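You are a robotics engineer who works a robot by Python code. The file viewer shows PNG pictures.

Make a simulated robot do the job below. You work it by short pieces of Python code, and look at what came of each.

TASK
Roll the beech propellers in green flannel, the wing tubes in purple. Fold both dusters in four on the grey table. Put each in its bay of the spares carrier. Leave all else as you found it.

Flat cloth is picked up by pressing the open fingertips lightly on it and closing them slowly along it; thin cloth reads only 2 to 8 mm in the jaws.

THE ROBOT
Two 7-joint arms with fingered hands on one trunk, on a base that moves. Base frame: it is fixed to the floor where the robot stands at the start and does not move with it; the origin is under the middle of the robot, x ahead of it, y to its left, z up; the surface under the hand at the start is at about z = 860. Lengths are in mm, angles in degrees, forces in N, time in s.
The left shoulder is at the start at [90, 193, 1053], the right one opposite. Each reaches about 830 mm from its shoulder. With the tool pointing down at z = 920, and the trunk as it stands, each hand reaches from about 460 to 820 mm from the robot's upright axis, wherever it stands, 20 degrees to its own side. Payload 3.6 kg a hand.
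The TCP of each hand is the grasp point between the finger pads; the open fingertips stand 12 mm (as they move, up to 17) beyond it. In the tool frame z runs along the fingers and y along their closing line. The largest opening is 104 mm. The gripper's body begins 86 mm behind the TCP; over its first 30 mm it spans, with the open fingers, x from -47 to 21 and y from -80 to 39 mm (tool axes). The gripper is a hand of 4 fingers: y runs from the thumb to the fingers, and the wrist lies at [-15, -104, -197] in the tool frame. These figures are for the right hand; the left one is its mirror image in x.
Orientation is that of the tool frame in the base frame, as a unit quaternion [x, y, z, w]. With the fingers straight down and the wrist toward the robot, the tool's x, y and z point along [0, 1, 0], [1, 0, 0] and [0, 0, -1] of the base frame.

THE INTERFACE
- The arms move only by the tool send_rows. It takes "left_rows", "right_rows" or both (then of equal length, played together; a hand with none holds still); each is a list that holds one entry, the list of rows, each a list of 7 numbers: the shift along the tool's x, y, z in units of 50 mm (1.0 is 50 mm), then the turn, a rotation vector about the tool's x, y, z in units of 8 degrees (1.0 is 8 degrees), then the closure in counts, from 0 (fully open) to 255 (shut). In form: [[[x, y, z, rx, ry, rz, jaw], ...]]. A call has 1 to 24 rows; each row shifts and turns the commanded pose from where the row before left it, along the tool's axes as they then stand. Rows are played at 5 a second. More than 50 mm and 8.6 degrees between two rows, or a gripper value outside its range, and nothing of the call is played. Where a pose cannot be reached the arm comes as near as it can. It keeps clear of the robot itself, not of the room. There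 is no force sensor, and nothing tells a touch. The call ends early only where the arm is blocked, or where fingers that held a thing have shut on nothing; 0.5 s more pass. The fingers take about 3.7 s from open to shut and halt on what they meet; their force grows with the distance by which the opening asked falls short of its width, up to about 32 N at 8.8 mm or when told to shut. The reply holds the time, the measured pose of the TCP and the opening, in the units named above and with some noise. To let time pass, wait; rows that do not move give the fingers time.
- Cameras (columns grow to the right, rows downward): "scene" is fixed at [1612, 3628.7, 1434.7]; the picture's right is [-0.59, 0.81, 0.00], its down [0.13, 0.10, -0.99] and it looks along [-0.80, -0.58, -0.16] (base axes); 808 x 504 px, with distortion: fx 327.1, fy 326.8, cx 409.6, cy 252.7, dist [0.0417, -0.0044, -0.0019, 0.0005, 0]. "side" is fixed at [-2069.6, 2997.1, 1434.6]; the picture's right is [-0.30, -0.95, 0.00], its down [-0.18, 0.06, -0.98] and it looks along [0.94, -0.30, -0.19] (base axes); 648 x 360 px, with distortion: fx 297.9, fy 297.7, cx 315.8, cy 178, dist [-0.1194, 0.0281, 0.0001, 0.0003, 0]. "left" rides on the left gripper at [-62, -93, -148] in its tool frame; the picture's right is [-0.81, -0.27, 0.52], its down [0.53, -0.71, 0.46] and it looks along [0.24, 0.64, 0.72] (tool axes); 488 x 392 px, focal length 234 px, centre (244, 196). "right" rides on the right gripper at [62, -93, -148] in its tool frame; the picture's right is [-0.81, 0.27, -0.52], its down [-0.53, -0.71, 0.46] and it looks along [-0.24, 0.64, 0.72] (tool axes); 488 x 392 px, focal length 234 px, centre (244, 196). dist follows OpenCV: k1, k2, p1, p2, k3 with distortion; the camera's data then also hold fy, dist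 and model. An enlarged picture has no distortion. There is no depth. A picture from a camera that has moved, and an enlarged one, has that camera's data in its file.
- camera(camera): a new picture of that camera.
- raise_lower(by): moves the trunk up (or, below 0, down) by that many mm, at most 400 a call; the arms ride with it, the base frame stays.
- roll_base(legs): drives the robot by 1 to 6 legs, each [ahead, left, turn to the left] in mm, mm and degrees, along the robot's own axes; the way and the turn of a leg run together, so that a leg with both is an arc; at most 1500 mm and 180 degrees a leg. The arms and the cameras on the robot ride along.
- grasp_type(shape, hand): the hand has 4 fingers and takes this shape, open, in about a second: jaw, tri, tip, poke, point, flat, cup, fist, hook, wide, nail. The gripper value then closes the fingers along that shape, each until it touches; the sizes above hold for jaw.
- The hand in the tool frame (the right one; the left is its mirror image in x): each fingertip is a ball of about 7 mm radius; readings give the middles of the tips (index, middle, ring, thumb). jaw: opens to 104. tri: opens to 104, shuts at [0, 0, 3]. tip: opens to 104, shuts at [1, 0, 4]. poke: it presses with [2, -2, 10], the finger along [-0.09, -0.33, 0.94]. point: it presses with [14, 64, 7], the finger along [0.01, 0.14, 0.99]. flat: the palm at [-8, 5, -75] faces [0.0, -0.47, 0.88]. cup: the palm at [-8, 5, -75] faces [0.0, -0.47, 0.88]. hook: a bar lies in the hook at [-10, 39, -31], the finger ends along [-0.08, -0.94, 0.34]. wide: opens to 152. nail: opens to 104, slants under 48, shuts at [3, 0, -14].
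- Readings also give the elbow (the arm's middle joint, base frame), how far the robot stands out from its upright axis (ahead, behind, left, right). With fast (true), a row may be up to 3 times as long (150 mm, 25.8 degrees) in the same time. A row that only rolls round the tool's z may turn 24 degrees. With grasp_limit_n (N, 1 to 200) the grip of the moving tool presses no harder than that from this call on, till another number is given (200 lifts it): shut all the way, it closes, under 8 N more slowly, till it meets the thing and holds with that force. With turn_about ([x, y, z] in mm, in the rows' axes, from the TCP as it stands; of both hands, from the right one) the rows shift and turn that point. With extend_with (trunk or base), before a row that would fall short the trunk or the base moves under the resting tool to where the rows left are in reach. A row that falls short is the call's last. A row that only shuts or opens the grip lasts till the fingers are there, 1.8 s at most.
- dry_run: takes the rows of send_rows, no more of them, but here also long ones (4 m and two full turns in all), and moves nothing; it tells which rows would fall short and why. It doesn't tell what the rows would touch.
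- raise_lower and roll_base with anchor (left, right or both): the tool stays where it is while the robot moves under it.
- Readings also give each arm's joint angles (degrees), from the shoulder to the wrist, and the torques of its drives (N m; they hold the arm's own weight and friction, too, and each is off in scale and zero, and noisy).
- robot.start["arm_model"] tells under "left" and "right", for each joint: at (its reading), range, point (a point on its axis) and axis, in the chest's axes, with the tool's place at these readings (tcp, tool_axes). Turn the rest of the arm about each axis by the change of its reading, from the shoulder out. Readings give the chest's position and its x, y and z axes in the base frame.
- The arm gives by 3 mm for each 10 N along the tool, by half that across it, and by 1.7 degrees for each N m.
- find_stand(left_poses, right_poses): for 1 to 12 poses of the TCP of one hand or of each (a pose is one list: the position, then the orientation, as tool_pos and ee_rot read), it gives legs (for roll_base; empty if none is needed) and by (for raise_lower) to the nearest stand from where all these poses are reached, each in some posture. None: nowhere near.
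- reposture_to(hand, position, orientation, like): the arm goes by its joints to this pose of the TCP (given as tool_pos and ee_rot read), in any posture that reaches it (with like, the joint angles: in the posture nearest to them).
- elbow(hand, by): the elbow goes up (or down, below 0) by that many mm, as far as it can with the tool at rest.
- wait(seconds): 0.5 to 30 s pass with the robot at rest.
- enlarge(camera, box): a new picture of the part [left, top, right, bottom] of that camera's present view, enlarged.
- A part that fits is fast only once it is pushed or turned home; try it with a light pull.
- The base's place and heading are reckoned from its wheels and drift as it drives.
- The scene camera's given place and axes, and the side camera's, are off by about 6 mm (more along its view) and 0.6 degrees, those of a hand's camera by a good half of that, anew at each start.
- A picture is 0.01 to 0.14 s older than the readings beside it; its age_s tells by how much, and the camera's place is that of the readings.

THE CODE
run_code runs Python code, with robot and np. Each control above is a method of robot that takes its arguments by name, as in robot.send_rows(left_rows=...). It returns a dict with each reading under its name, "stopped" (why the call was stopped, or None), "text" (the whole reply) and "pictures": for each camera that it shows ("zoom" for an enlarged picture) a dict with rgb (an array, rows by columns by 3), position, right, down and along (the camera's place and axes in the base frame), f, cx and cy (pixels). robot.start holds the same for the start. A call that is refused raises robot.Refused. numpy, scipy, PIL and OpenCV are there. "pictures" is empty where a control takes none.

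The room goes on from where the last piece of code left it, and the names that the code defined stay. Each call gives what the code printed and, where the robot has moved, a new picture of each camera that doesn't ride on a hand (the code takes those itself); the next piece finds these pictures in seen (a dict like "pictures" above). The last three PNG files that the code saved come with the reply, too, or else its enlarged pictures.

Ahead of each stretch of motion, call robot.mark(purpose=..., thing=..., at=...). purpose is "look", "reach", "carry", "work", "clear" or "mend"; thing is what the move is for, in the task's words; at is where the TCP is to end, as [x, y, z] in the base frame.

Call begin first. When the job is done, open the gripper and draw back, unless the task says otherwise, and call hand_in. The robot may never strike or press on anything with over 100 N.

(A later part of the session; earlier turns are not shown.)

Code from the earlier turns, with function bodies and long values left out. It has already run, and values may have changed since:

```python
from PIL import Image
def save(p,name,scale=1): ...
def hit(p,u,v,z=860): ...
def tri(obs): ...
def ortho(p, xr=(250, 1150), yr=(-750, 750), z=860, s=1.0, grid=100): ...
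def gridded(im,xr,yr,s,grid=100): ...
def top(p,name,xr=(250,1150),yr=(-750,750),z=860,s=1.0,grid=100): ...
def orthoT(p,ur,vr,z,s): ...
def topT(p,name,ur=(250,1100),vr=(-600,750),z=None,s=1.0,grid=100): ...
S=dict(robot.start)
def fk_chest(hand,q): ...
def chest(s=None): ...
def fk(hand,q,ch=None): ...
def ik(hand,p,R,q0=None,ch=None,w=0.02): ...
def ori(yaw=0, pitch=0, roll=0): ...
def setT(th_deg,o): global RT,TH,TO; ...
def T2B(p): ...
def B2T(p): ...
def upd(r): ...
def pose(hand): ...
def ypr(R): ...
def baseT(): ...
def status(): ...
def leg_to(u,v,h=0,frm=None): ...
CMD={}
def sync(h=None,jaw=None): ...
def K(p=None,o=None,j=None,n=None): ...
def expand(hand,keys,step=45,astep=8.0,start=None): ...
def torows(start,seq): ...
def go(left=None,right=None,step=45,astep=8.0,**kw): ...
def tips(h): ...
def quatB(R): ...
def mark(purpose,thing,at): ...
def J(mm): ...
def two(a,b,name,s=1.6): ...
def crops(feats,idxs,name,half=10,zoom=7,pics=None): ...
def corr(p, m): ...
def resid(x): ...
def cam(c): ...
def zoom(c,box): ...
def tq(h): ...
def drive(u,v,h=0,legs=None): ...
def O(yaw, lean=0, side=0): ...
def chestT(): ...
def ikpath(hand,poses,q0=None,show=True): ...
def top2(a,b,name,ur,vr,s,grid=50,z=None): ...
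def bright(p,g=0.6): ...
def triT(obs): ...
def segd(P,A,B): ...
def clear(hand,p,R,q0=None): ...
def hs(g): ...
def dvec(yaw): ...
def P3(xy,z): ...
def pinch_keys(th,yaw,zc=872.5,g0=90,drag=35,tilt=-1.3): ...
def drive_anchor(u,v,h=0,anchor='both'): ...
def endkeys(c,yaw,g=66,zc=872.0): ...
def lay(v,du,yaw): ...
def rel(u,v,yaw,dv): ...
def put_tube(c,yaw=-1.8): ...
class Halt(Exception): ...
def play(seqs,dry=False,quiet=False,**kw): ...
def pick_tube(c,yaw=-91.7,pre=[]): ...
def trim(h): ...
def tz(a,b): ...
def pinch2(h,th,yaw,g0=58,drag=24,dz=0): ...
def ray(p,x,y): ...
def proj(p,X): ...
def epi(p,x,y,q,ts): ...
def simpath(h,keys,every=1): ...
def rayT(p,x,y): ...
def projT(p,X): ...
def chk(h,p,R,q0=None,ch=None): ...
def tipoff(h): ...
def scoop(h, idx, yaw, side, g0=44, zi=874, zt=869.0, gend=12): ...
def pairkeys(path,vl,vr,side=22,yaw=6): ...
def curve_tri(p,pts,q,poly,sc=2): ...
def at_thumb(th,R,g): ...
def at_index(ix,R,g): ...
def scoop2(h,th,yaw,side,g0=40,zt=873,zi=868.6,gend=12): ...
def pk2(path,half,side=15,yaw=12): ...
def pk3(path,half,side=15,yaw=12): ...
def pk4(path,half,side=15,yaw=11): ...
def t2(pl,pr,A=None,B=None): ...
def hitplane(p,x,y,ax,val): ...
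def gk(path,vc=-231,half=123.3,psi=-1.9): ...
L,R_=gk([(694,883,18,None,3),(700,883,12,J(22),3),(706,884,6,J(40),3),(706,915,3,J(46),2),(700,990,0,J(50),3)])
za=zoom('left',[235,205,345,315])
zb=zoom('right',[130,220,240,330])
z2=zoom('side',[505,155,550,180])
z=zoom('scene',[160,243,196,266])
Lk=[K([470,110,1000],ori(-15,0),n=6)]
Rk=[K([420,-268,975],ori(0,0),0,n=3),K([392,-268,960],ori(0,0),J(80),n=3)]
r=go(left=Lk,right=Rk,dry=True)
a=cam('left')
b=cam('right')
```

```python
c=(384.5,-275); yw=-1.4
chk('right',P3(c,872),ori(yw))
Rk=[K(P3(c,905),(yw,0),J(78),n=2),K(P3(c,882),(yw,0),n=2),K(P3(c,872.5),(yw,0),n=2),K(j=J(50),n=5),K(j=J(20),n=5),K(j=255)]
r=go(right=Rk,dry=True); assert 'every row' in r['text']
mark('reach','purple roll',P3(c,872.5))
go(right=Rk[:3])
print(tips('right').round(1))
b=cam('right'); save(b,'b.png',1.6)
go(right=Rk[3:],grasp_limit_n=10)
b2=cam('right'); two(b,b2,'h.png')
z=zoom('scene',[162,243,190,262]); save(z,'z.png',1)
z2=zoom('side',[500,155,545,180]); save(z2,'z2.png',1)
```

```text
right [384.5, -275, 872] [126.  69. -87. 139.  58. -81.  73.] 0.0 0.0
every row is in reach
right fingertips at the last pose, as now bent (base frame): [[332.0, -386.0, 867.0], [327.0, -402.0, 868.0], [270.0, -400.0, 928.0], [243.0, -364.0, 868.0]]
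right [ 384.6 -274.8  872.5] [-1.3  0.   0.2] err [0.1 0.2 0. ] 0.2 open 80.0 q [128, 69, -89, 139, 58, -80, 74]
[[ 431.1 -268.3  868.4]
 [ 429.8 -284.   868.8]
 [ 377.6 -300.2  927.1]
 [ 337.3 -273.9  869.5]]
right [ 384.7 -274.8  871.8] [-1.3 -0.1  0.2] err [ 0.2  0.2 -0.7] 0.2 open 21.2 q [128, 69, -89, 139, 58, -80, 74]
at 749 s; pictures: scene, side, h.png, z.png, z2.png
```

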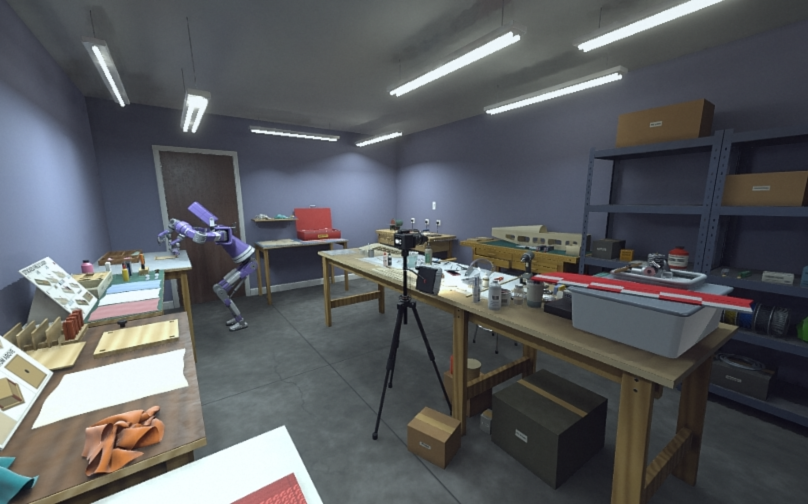

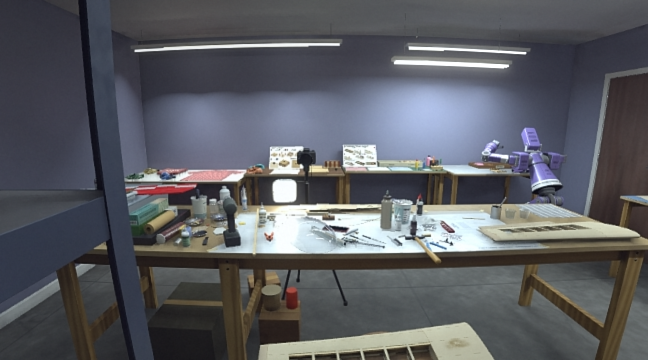

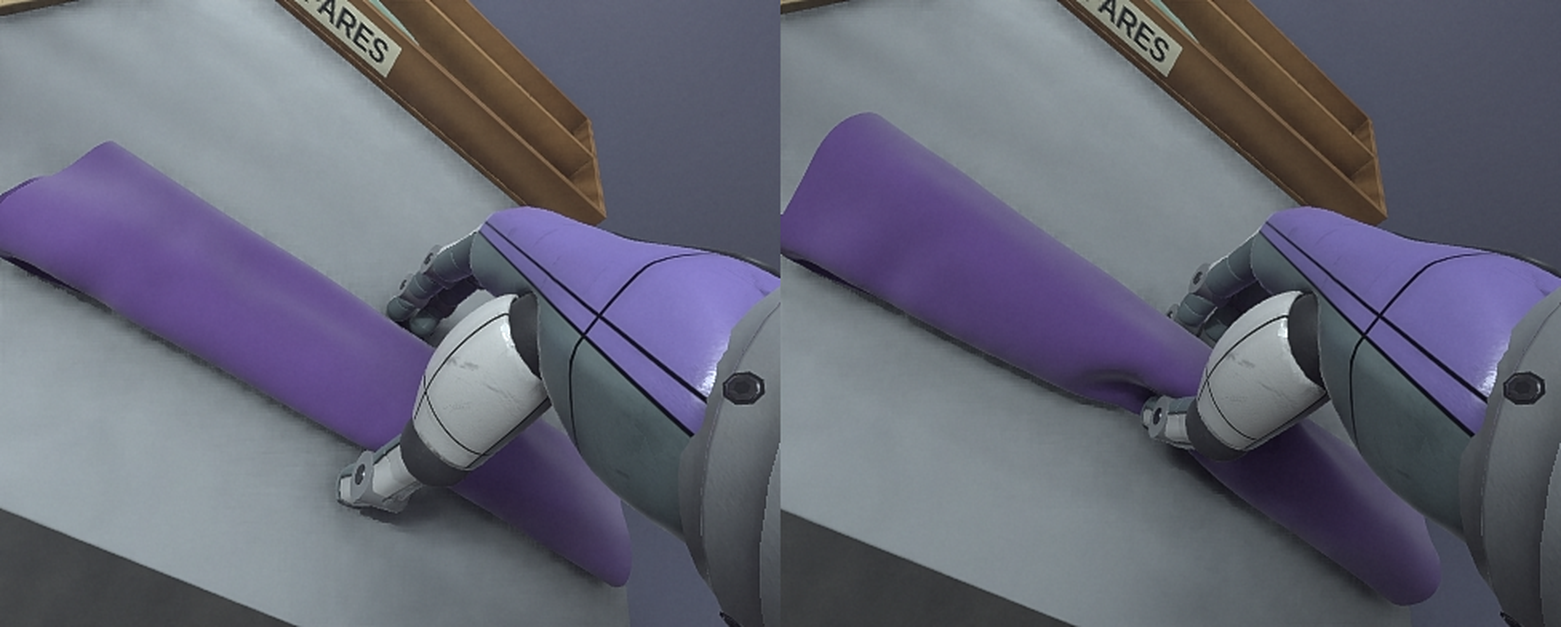

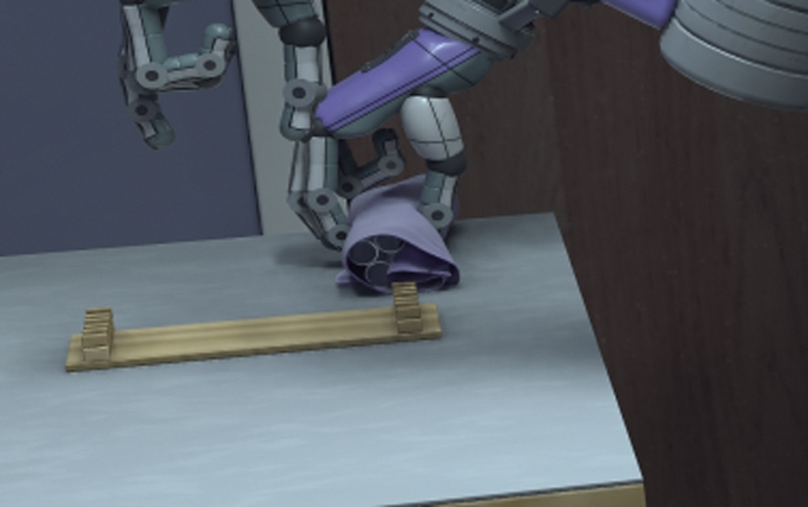

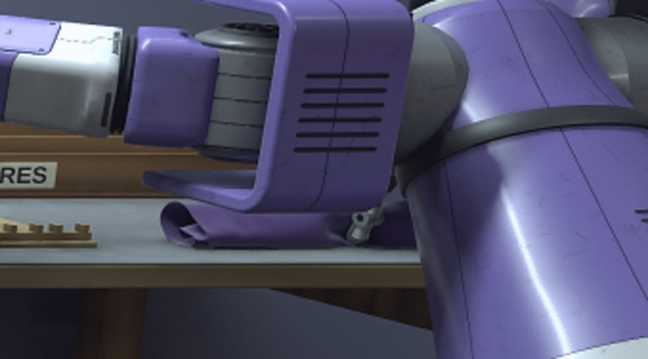

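```python
Rk=[K([386,-275,890],(yw,0),n=2),K([400,-272,955],(yw,0),n=4)]
mark('carry','purple roll',[400,-272,955])
go(right=Rk)
b=cam('right'); save(b,'b.png',1.6)
z=zoom('scene',[162,238,190,262]); save(z,'z.png',1)
z2=zoom('side',[500,150,560,185]); save(z2,'z2.png',1)
```

```text
right [ 400.6 -271.9  954.1] [-1.3  0.   0.2] err [ 0.6  0.1 -0.9] 0.2 open 19.7 q [139, 65, -82, 132, 73, -87, 68]
at 751 s; pictures: scene, side, b.png, z.png, z2.png
```

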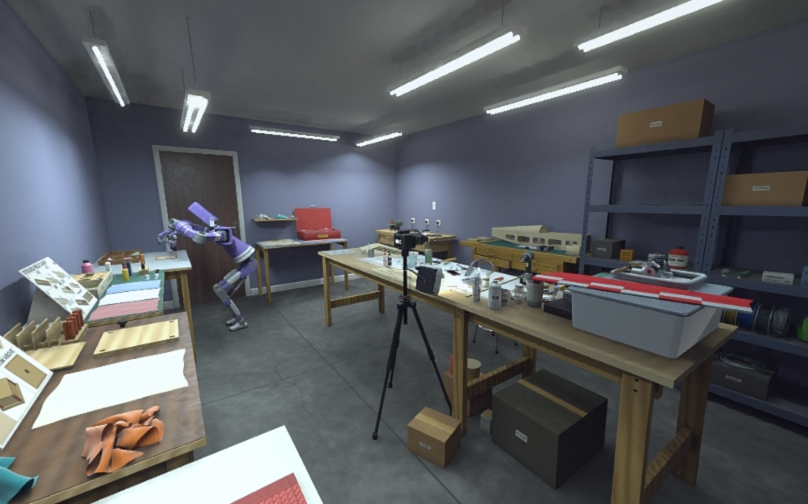

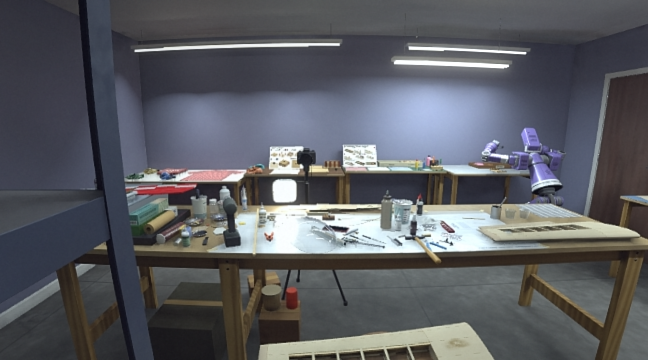

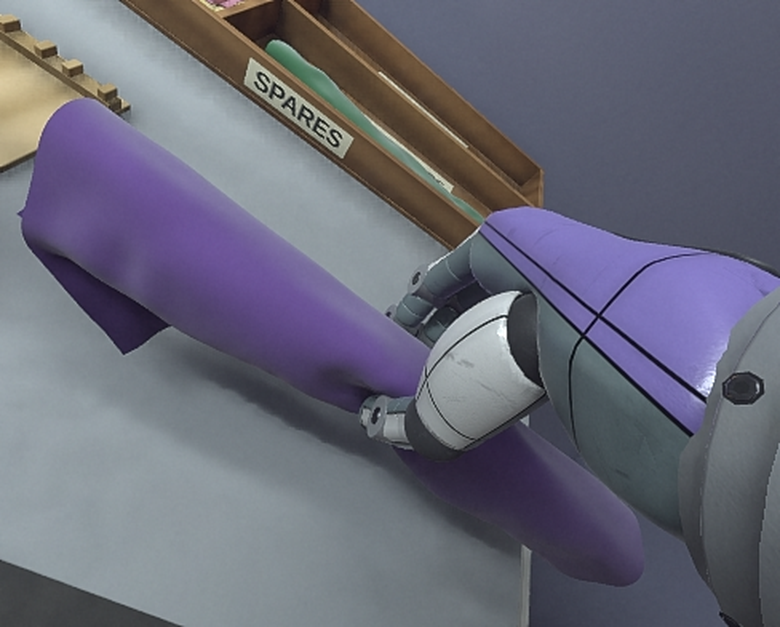

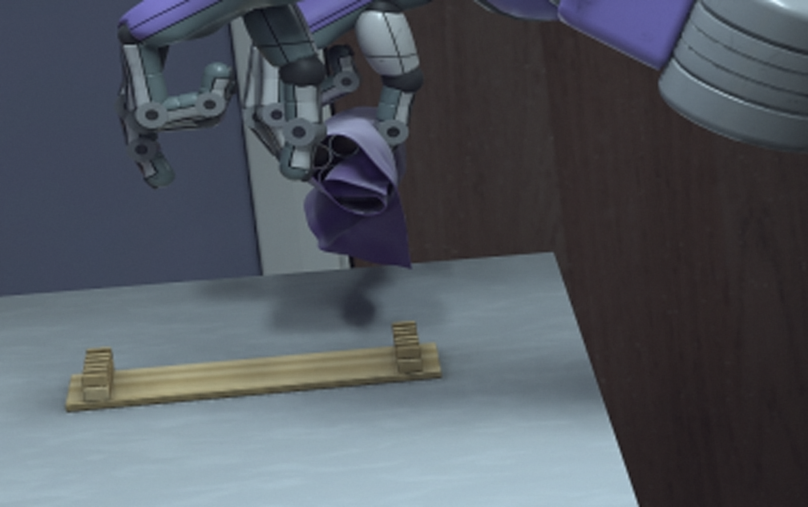

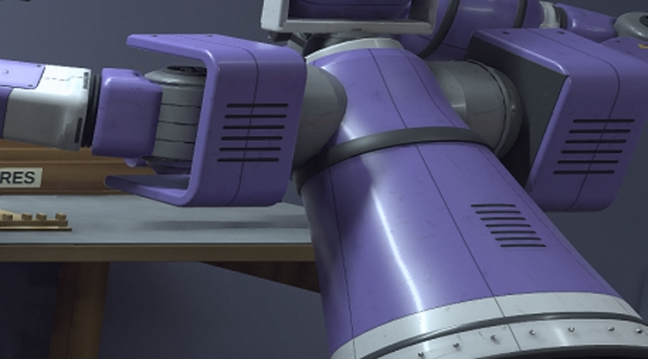

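```python
Rk=[K([450,-262,1000],(yw,0),n=3),K([622,-232,1010],(-1.8,-4),n=7)]
r=go(right=Rk,dry=True); assert 'every row' in r['text']
mark('carry','purple roll',[845,-231,1010])
go(right=Rk)
assert S['right_opening']>12
drive(152,-72,0)
a=cam('left');b=cam('right')
two(a,b,'h.png')
top2(a,b,'t.png',(640,940),((-260,0),(-460,-20)),2.0,z=907)
z=zoom('scene',[108,232,148,266]); save(z,'z.png',1)
```

```text
every row is in reach
right fingertips at the last pose, as now bent (base frame): [[542.0, -406.0, 1008.0], [536.0, -423.0, 1007.0], [508.0, -430.0, 1075.0], [510.0, -403.0, 1006.0]]
right [ 622.9 -232.  1009.2] [-1.6 -3.7  0.2] err [ 0.9 -0.  -0.8] 0.5 open 19.7 q [139, 33, -84, 74, 69, -76, 44]
t 762.4 stopped None base [153.  -70.6  -0.2] chest [ 226.  -72. 1060.]
left [ 696.1  110.9 1000.4] [-14.9  -0.2   0.1] open 49.6 tip q [128, 55, -64, 112, 77, -87, 40] elb [ 444.  360. 1069.]
right [ 848.1 -231.6 1010. ] [-1.7 -3.9  0.2] open 19.7 tri q [139, 33, -84, 75, 69, -76, 44] elb [ 510. -412. 1116.]
at 764 s; pictures: scene, side, h.png, t.png, z.png
```

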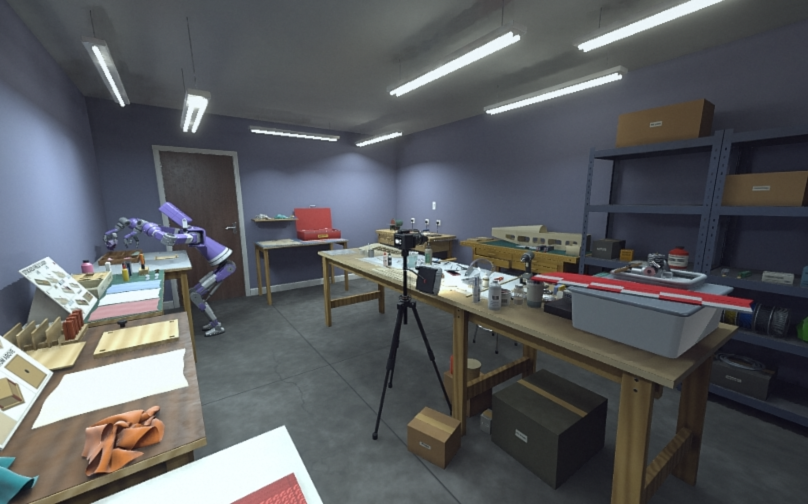

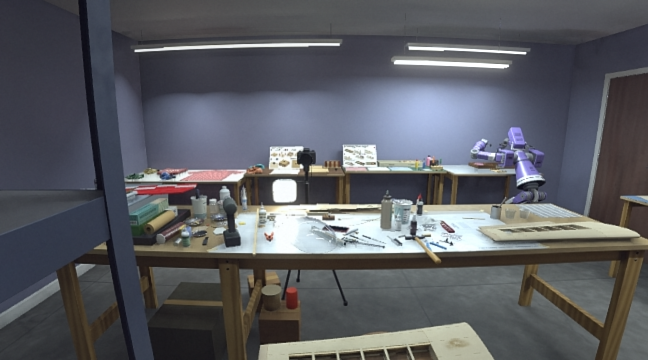

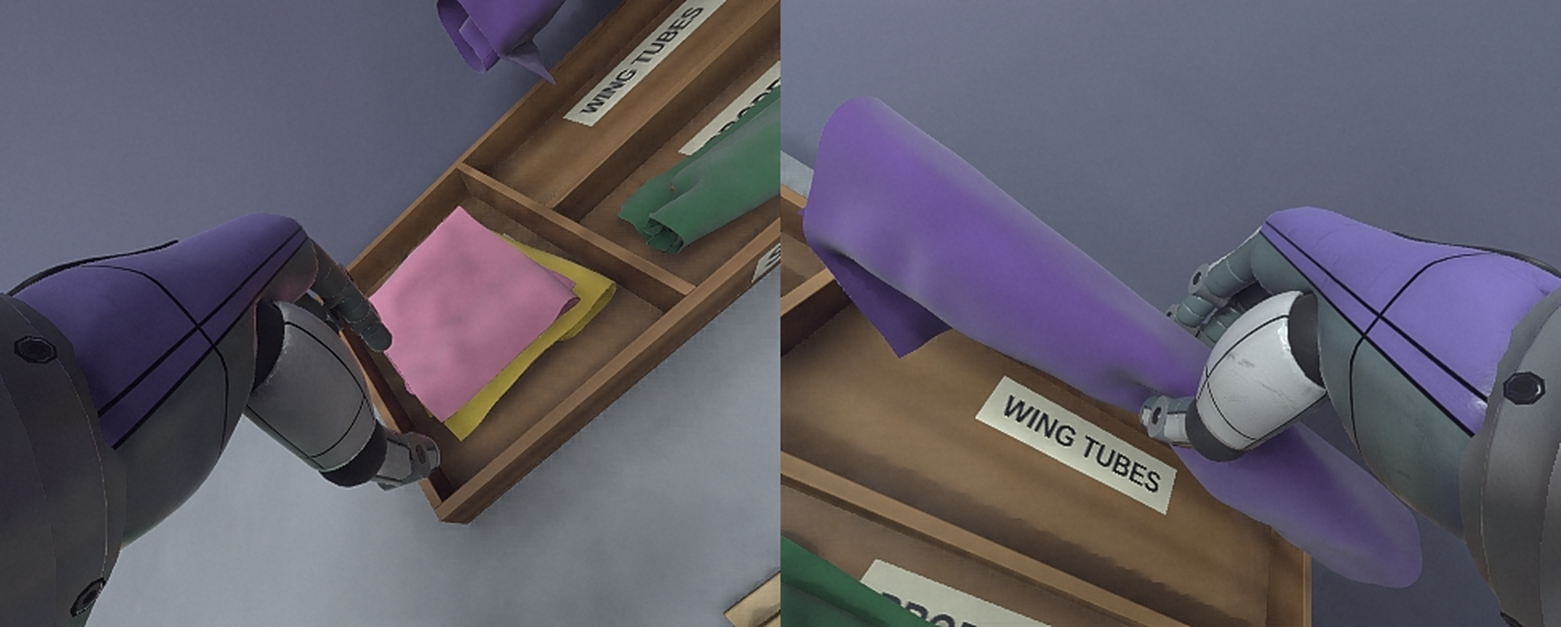

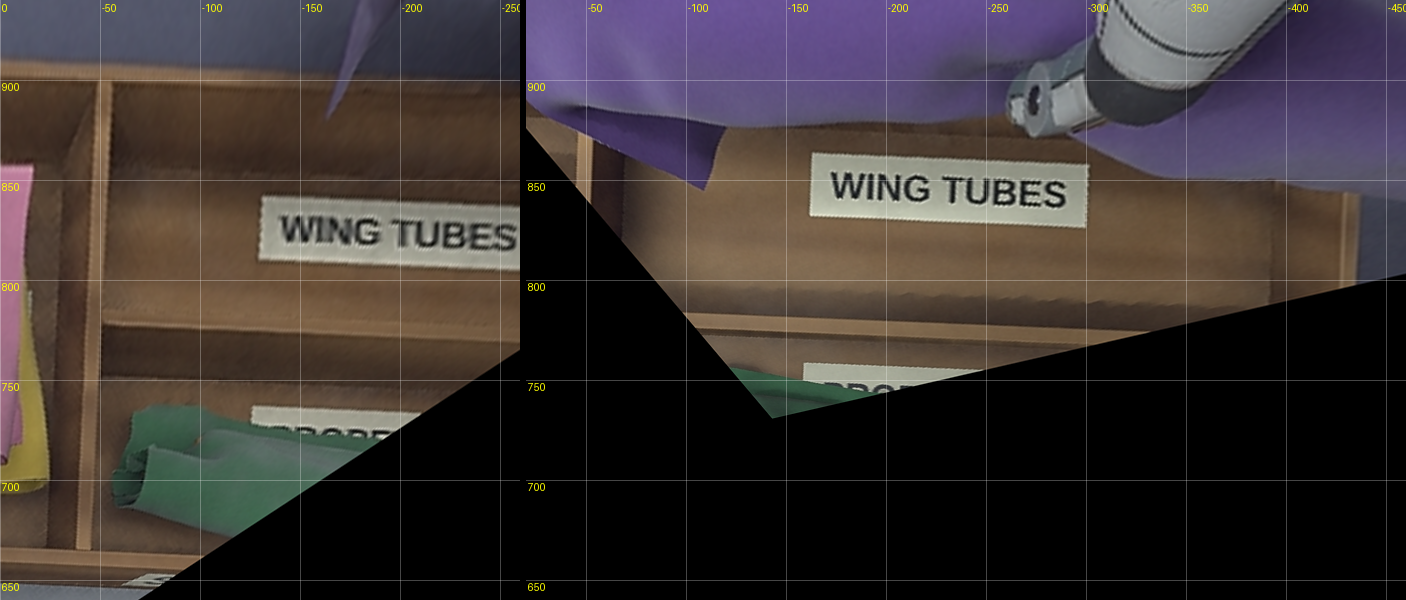

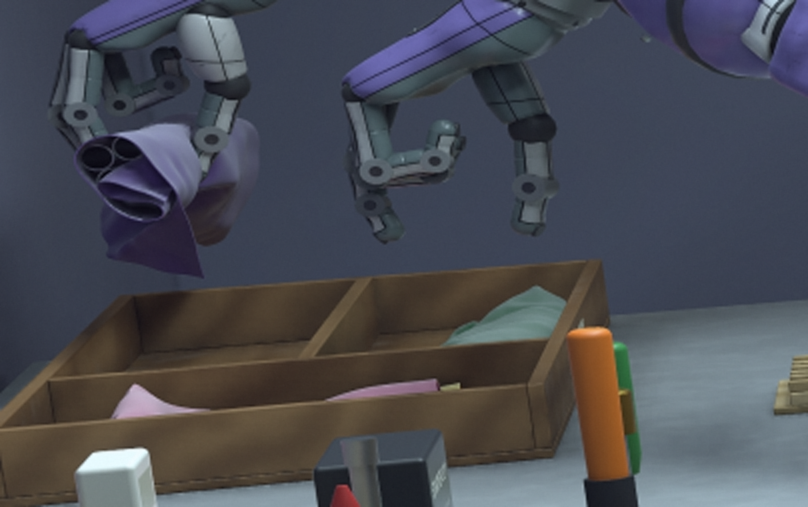

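```python
y2=-2.2
Rk=[K([868,-240,965],(y2,-14),n=3),K([873,-240,938],(y2,-15),n=2),K([848,-240,915],(y2,-8),n=3),K([825,-240,897],(y2,4),n=3),K([815,-240,885],(y2,15),n=3)]
r=go(right=Rk,dry=True); assert 'every row' in r['text']
mark('carry','purple roll',[815,-240,885])
go(right=Rk[:4])
a=cam('left');b=cam('right')
two(a,b,'h.png')
za=zoom('left',[290,0,440,150]); save(za,'za.png',1.5)
z=zoom('scene',[108,240,136,262]); save(z,'z.png',1)
```

```text
every row is in reach
right fingertips at the last pose, as now bent (base frame): [[723.0, -471.0, 877.0], [714.0, -487.0, 877.0], [710.0, -502.0, 949.0], [691.0, -468.0, 887.0]]
right [ 826.  -239.9  896.3] [-2.1  4.2  0. ] err [ 1.   0.1 -0.7] 0.2 open 20.0 q [129, 36, -87, 80, 68, -73, 48]
at 770 s; pictures: scene, side, h.png, za.png, z.png
```

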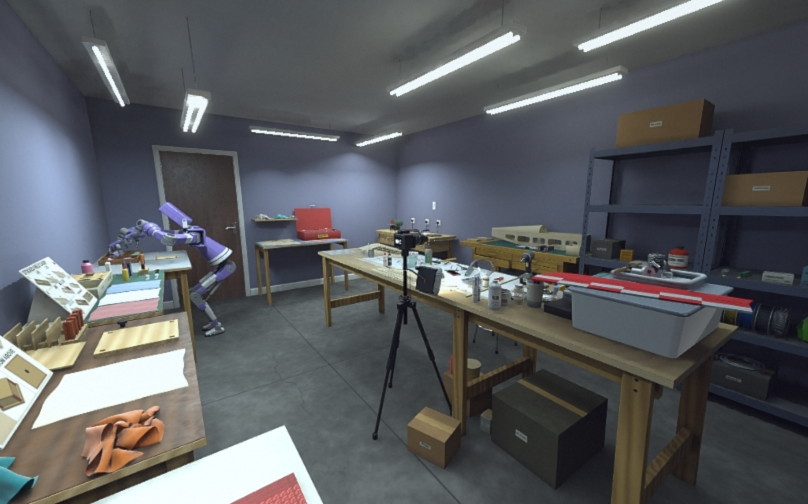

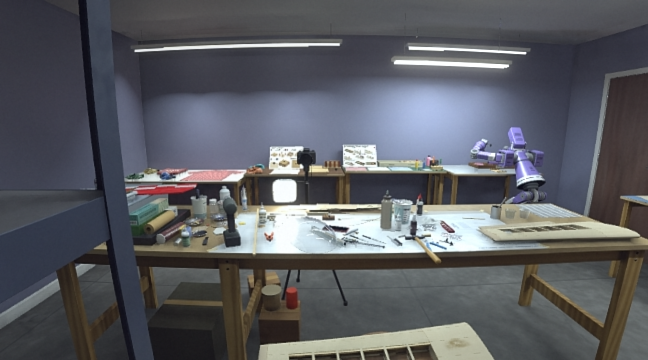

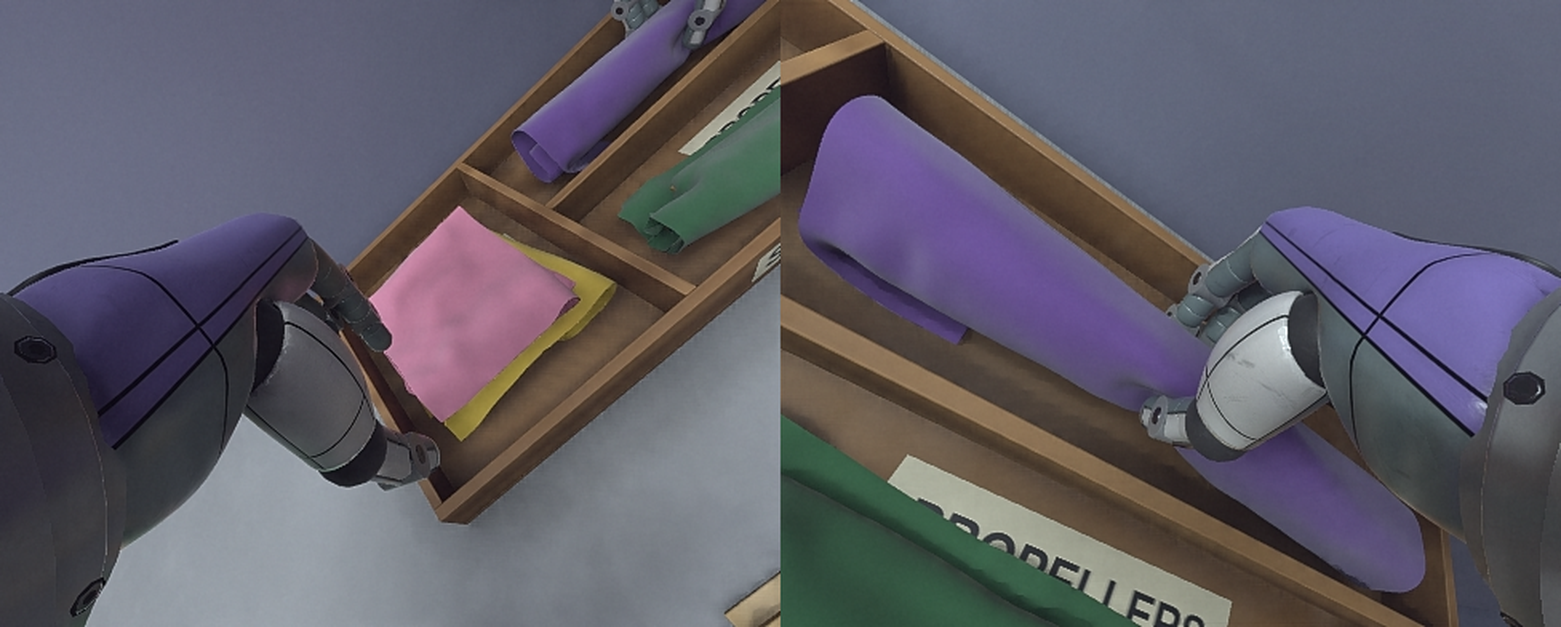

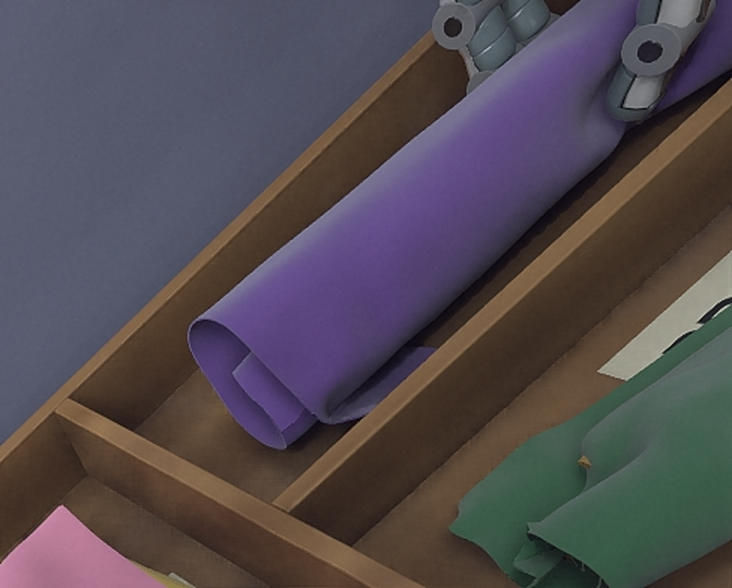

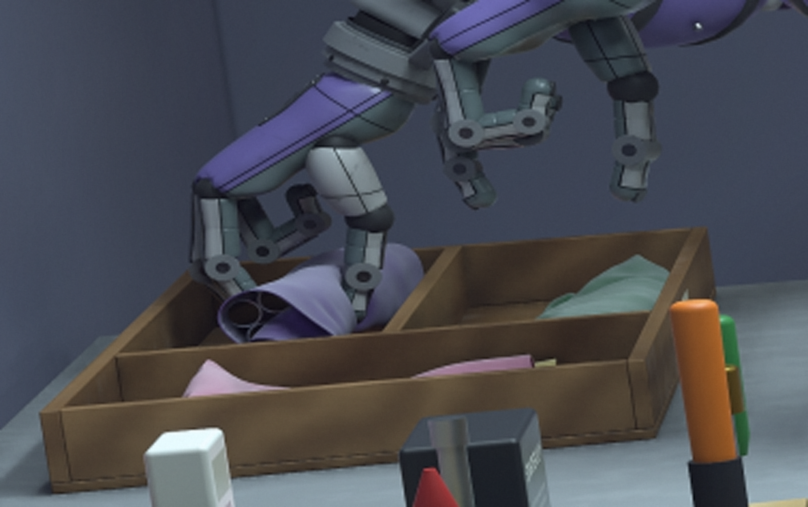

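```python
zb=zoom('right',[0,110,160,240]); zc=zoom('right',[260,260,420,392])
two(zb,zc,'h.png')
top2(a,b,'t.png',(740,920),((-260,-30),(-460,-30)),2.2,z=870)
```

```text
at 773 s; pictures: h.png, t.png
```

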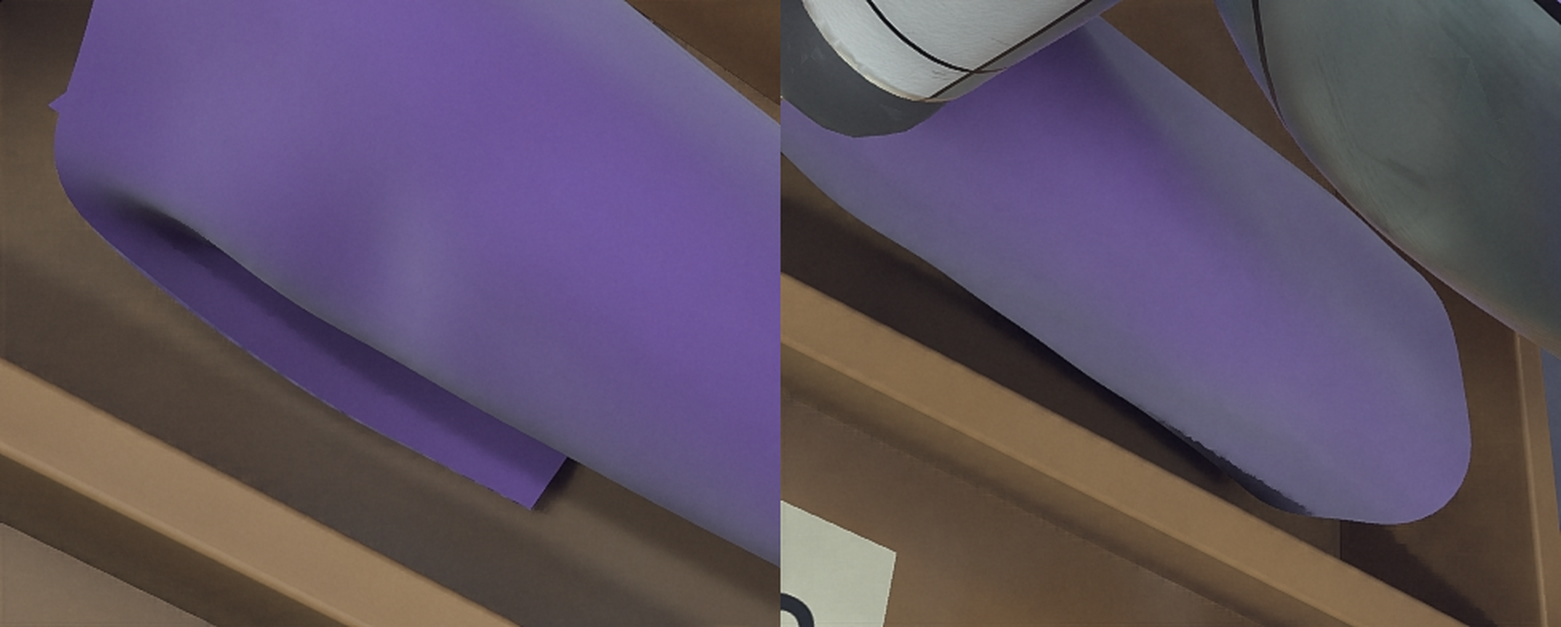

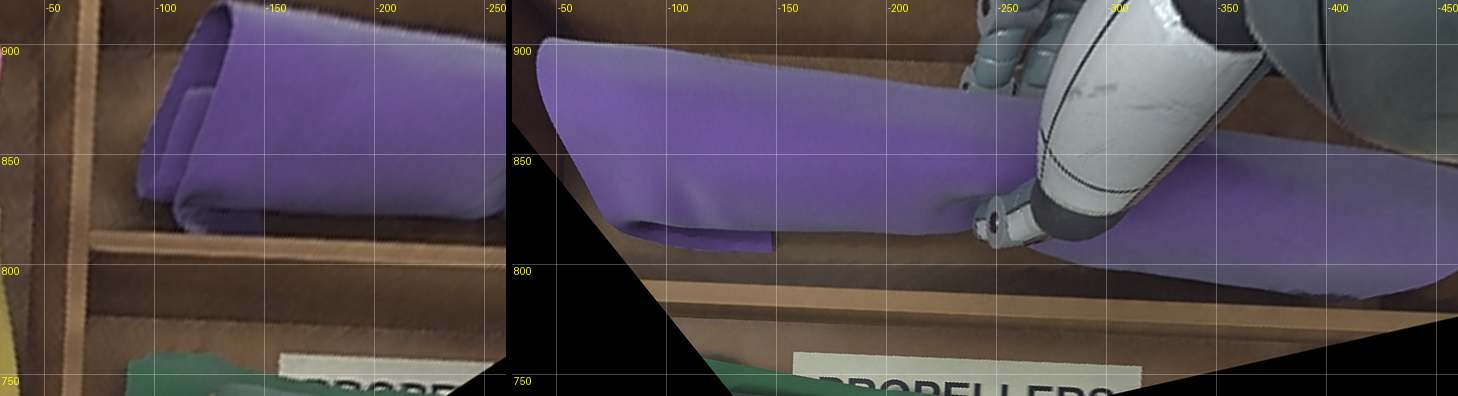

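```python
y3=0.0
Rk=[K([818,-240,886],(y3,14),n=3),K([824,-240,884],(y3,10),J(34),n=4),K([832,-240,885],(y3,4),J(56),n=4),K([832,-240,915],(y3,0),J(60),n=3),K([815,-240,1000],(y3,-3),J(60),n=3)]
r=go(right=Rk,dry=True); assert 'every row' in r['text']
mark('carry','purple roll',[818,-240,886])
go(right=Rk[:1])
mark('clear','purple roll',[815,-240,1000])
go(right=Rk[1:])
a=cam('left');b=cam('right')
two(a,b,'h.png')
za=zoom('left',[290,0,440,150]); save(za,'za.png',1.5)
z=zoom('scene',[108,240,136,262]); save(z,'z.png',1)
```

```text
every row is in reach
right fingertips at the last pose, as now bent (base frame): [[724.0, -470.0, 997.0], [717.0, -487.0, 996.0], [691.0, -496.0, 1065.0], [691.0, -469.0, 997.0]]
right [ 818.3 -239.8  885.8] [ 0. 14. -0.] err [ 0.3  0.2 -0.2] 0.0 open 20.0 q [129, 32, -86, 70, 76, -79, 38]
right [ 815.7 -240.1 1000.1] [-0.  -2.9  0.1] err [ 0.7 -0.1  0.1] 0.1 open 59.4 q [139, 39, -84, 85, 70, -78, 47]
at 778 s; pictures: scene, side, h.png, za.png, z.png
```

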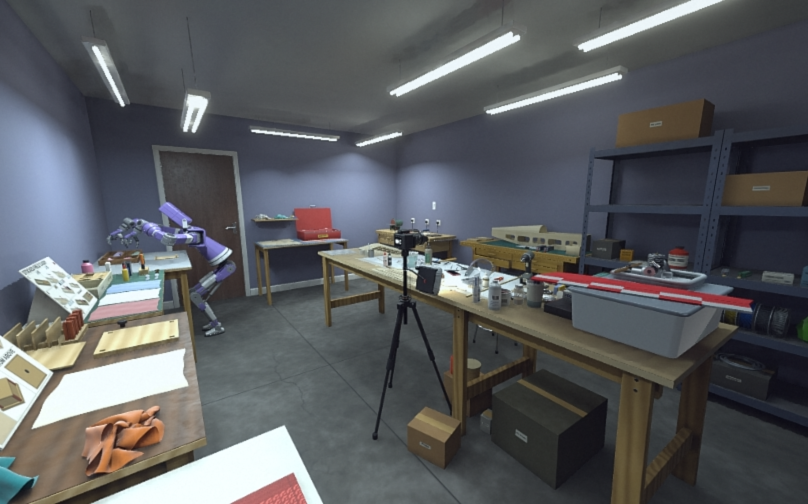

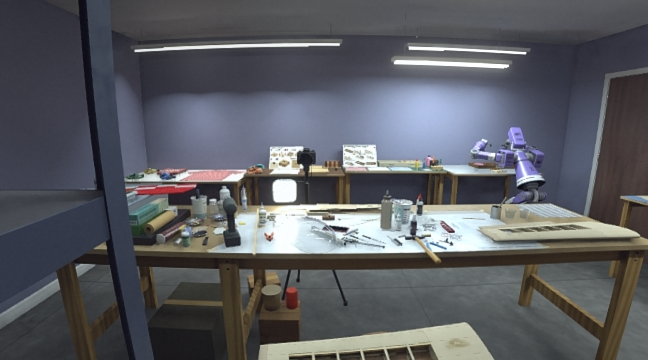

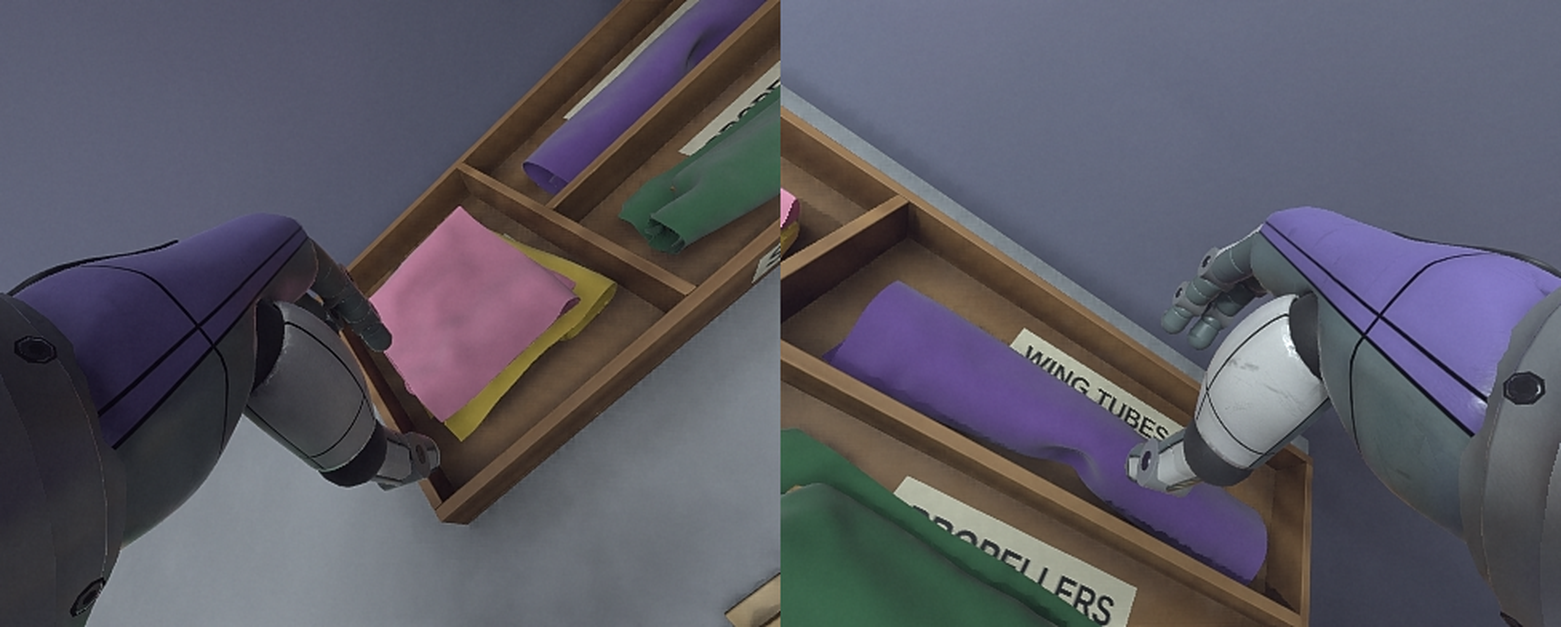

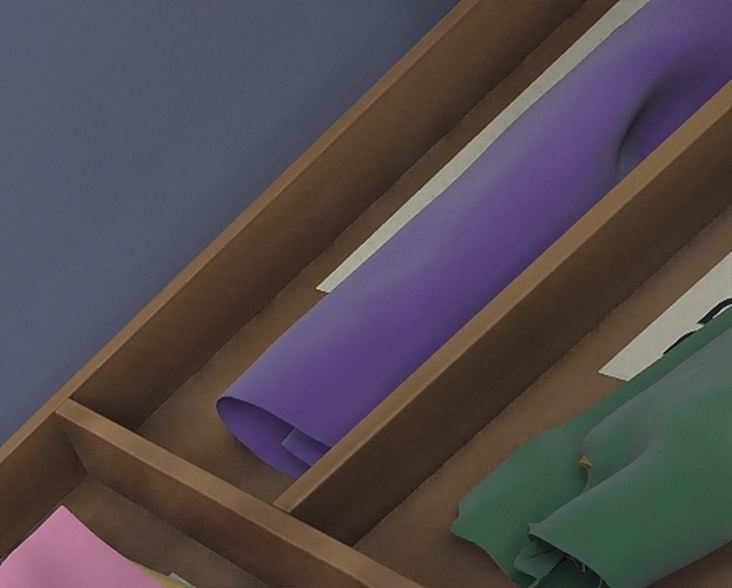

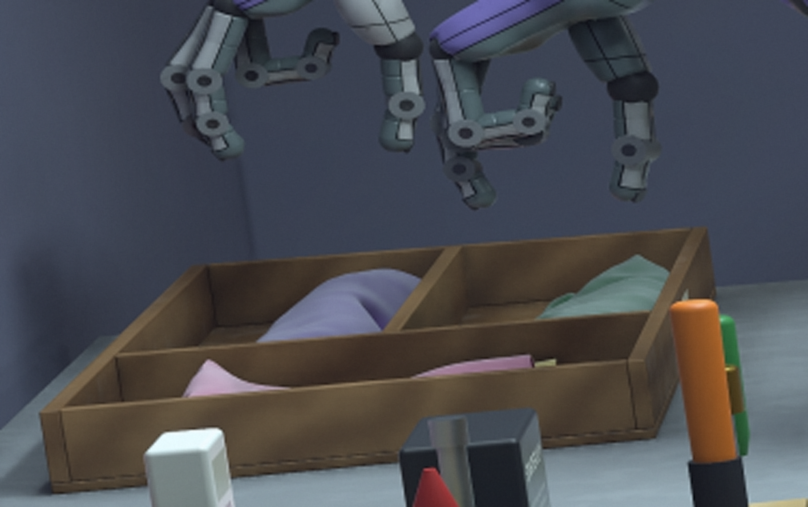

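```python
za=zoom('left',[380,95,450,165]); zb=zoom('right',[0,255,80,335])
two(za,zb,'h.png')
s0=robot.start['pictures']['scene']['rgb']; s1=cam('scene')['rgb']
d0=robot.start['pictures']['side']['rgb']; d1=cam('side')['rgb']
def cmpim(A,B,box,sc):
    x0,y0,x1,y1=box
    a_=Image.fromarray(A[y0:y1,x0:x1]).resize(((x1-x0)*sc,(y1-y0)*sc),Image.BICUBIC); b_=Image.fromarray(B[y0:y1,x0:x1]).resize(((x1-x0)*sc,(y1-y0)*sc),Image.BICUBIC)
    I=Image.new('RGB',(a_.width*2+6,a_.height)); I.paste(a_,(0,0)); I.paste(b_,(a_.width+6,0)); return I
cmpim(s0,s1,(10,225,220,345),4).save('c1.png')
cmpim(d0,d1,(380,135,560,215),4).save('c2.png')
```

```text
at 778 s; pictures: h.png, c1.png, c2.png
```

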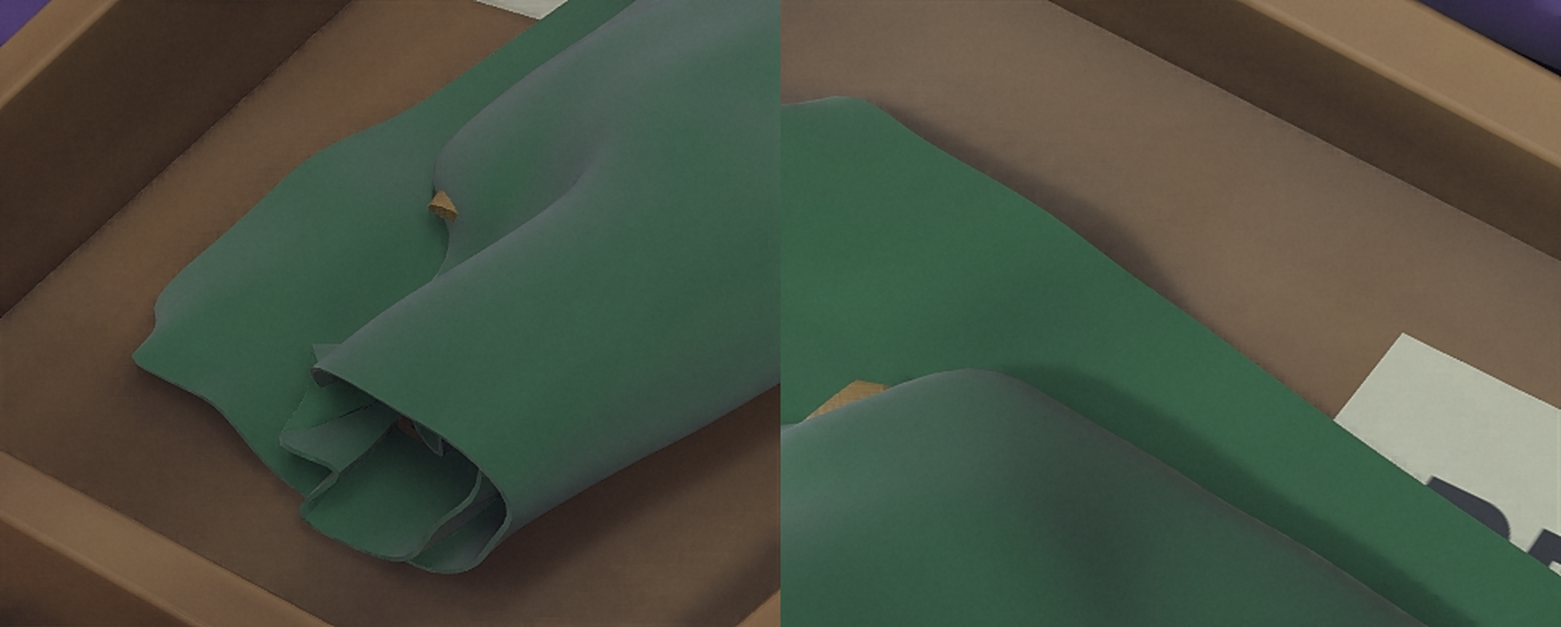

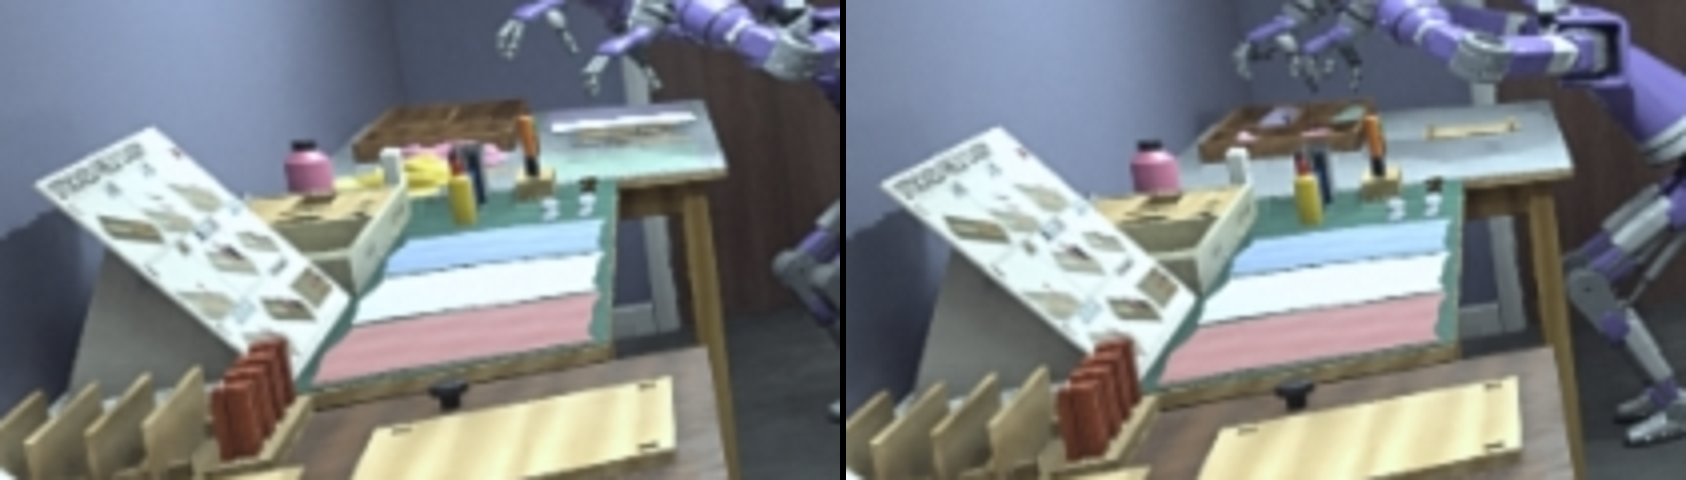

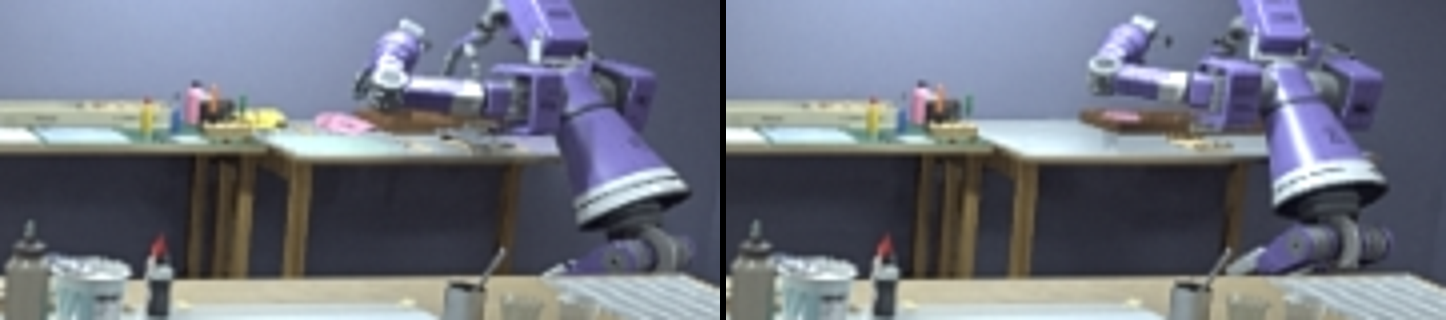

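```python
Lk=[K([640,110,1060],ori(-15,-8),0,n=7)]; Rk=[K([645,-250,1060],ori(10,-8),0,n=7)]
r=go(left=Lk,right=Rk,dry=True); assert 'every row' in r['text']
mark('clear','spares carrier',[645,-250,1060])
go(left=Lk,right=Rk)
robot.wait(seconds=1.5)
a=cam('left');b=cam('right')
two(a,b,'h.png')
z=zoom('scene',[105,238,190,275]); save(z,'z.png',1)
status()
```

```text
every row is in reach
left fingertips at the last pose, as now bent (base frame): [[671.0, -105.0, 1061.0], [639.0, -75.0, 1106.0], [645.0, -58.0, 1115.0], [617.0, -70.0, 1053.0]]
right fingertips at the last pose, as now bent (base frame): [[579.0, -429.0, 1061.0], [576.0, -447.0, 1061.0], [523.0, -456.0, 1113.0], [504.0, -429.0, 1051.0]]
left [ 640.2  110.3 1060.3] [-15.2  -8.1  -0.1] err [0.2 0.3 0.3] 0.2 open 97.4 q [133, 61, -57, 123, 82, -90, 46]
right [ 645.8 -250.2 1059.7] [10.1 -8.   0. ] err [ 0.8 -0.2 -0.3] 0.1 open 95.4 q [146, 60, -74, 123, 82, -86, 53]
t 780.8 stopped None base [153.1 -70.6  -0.2] chest [ 226.  -72. 1060.]
left [ 640.2  110.3 1060.3] [-15.2  -8.1  -0.1] open 97.4 tip q [133, 61, -57, 123, 82, -90, 46] elb [ 414.  381. 1086.]
right [ 645.8 -250.2 1059.7] [10.1 -8.   0. ] open 95.4 tri q [146, 60, -74, 123, 82, -86, 53] elb [ 403. -524. 1119.]
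at 783 s; pictures: scene, side, h.png, z.png
```

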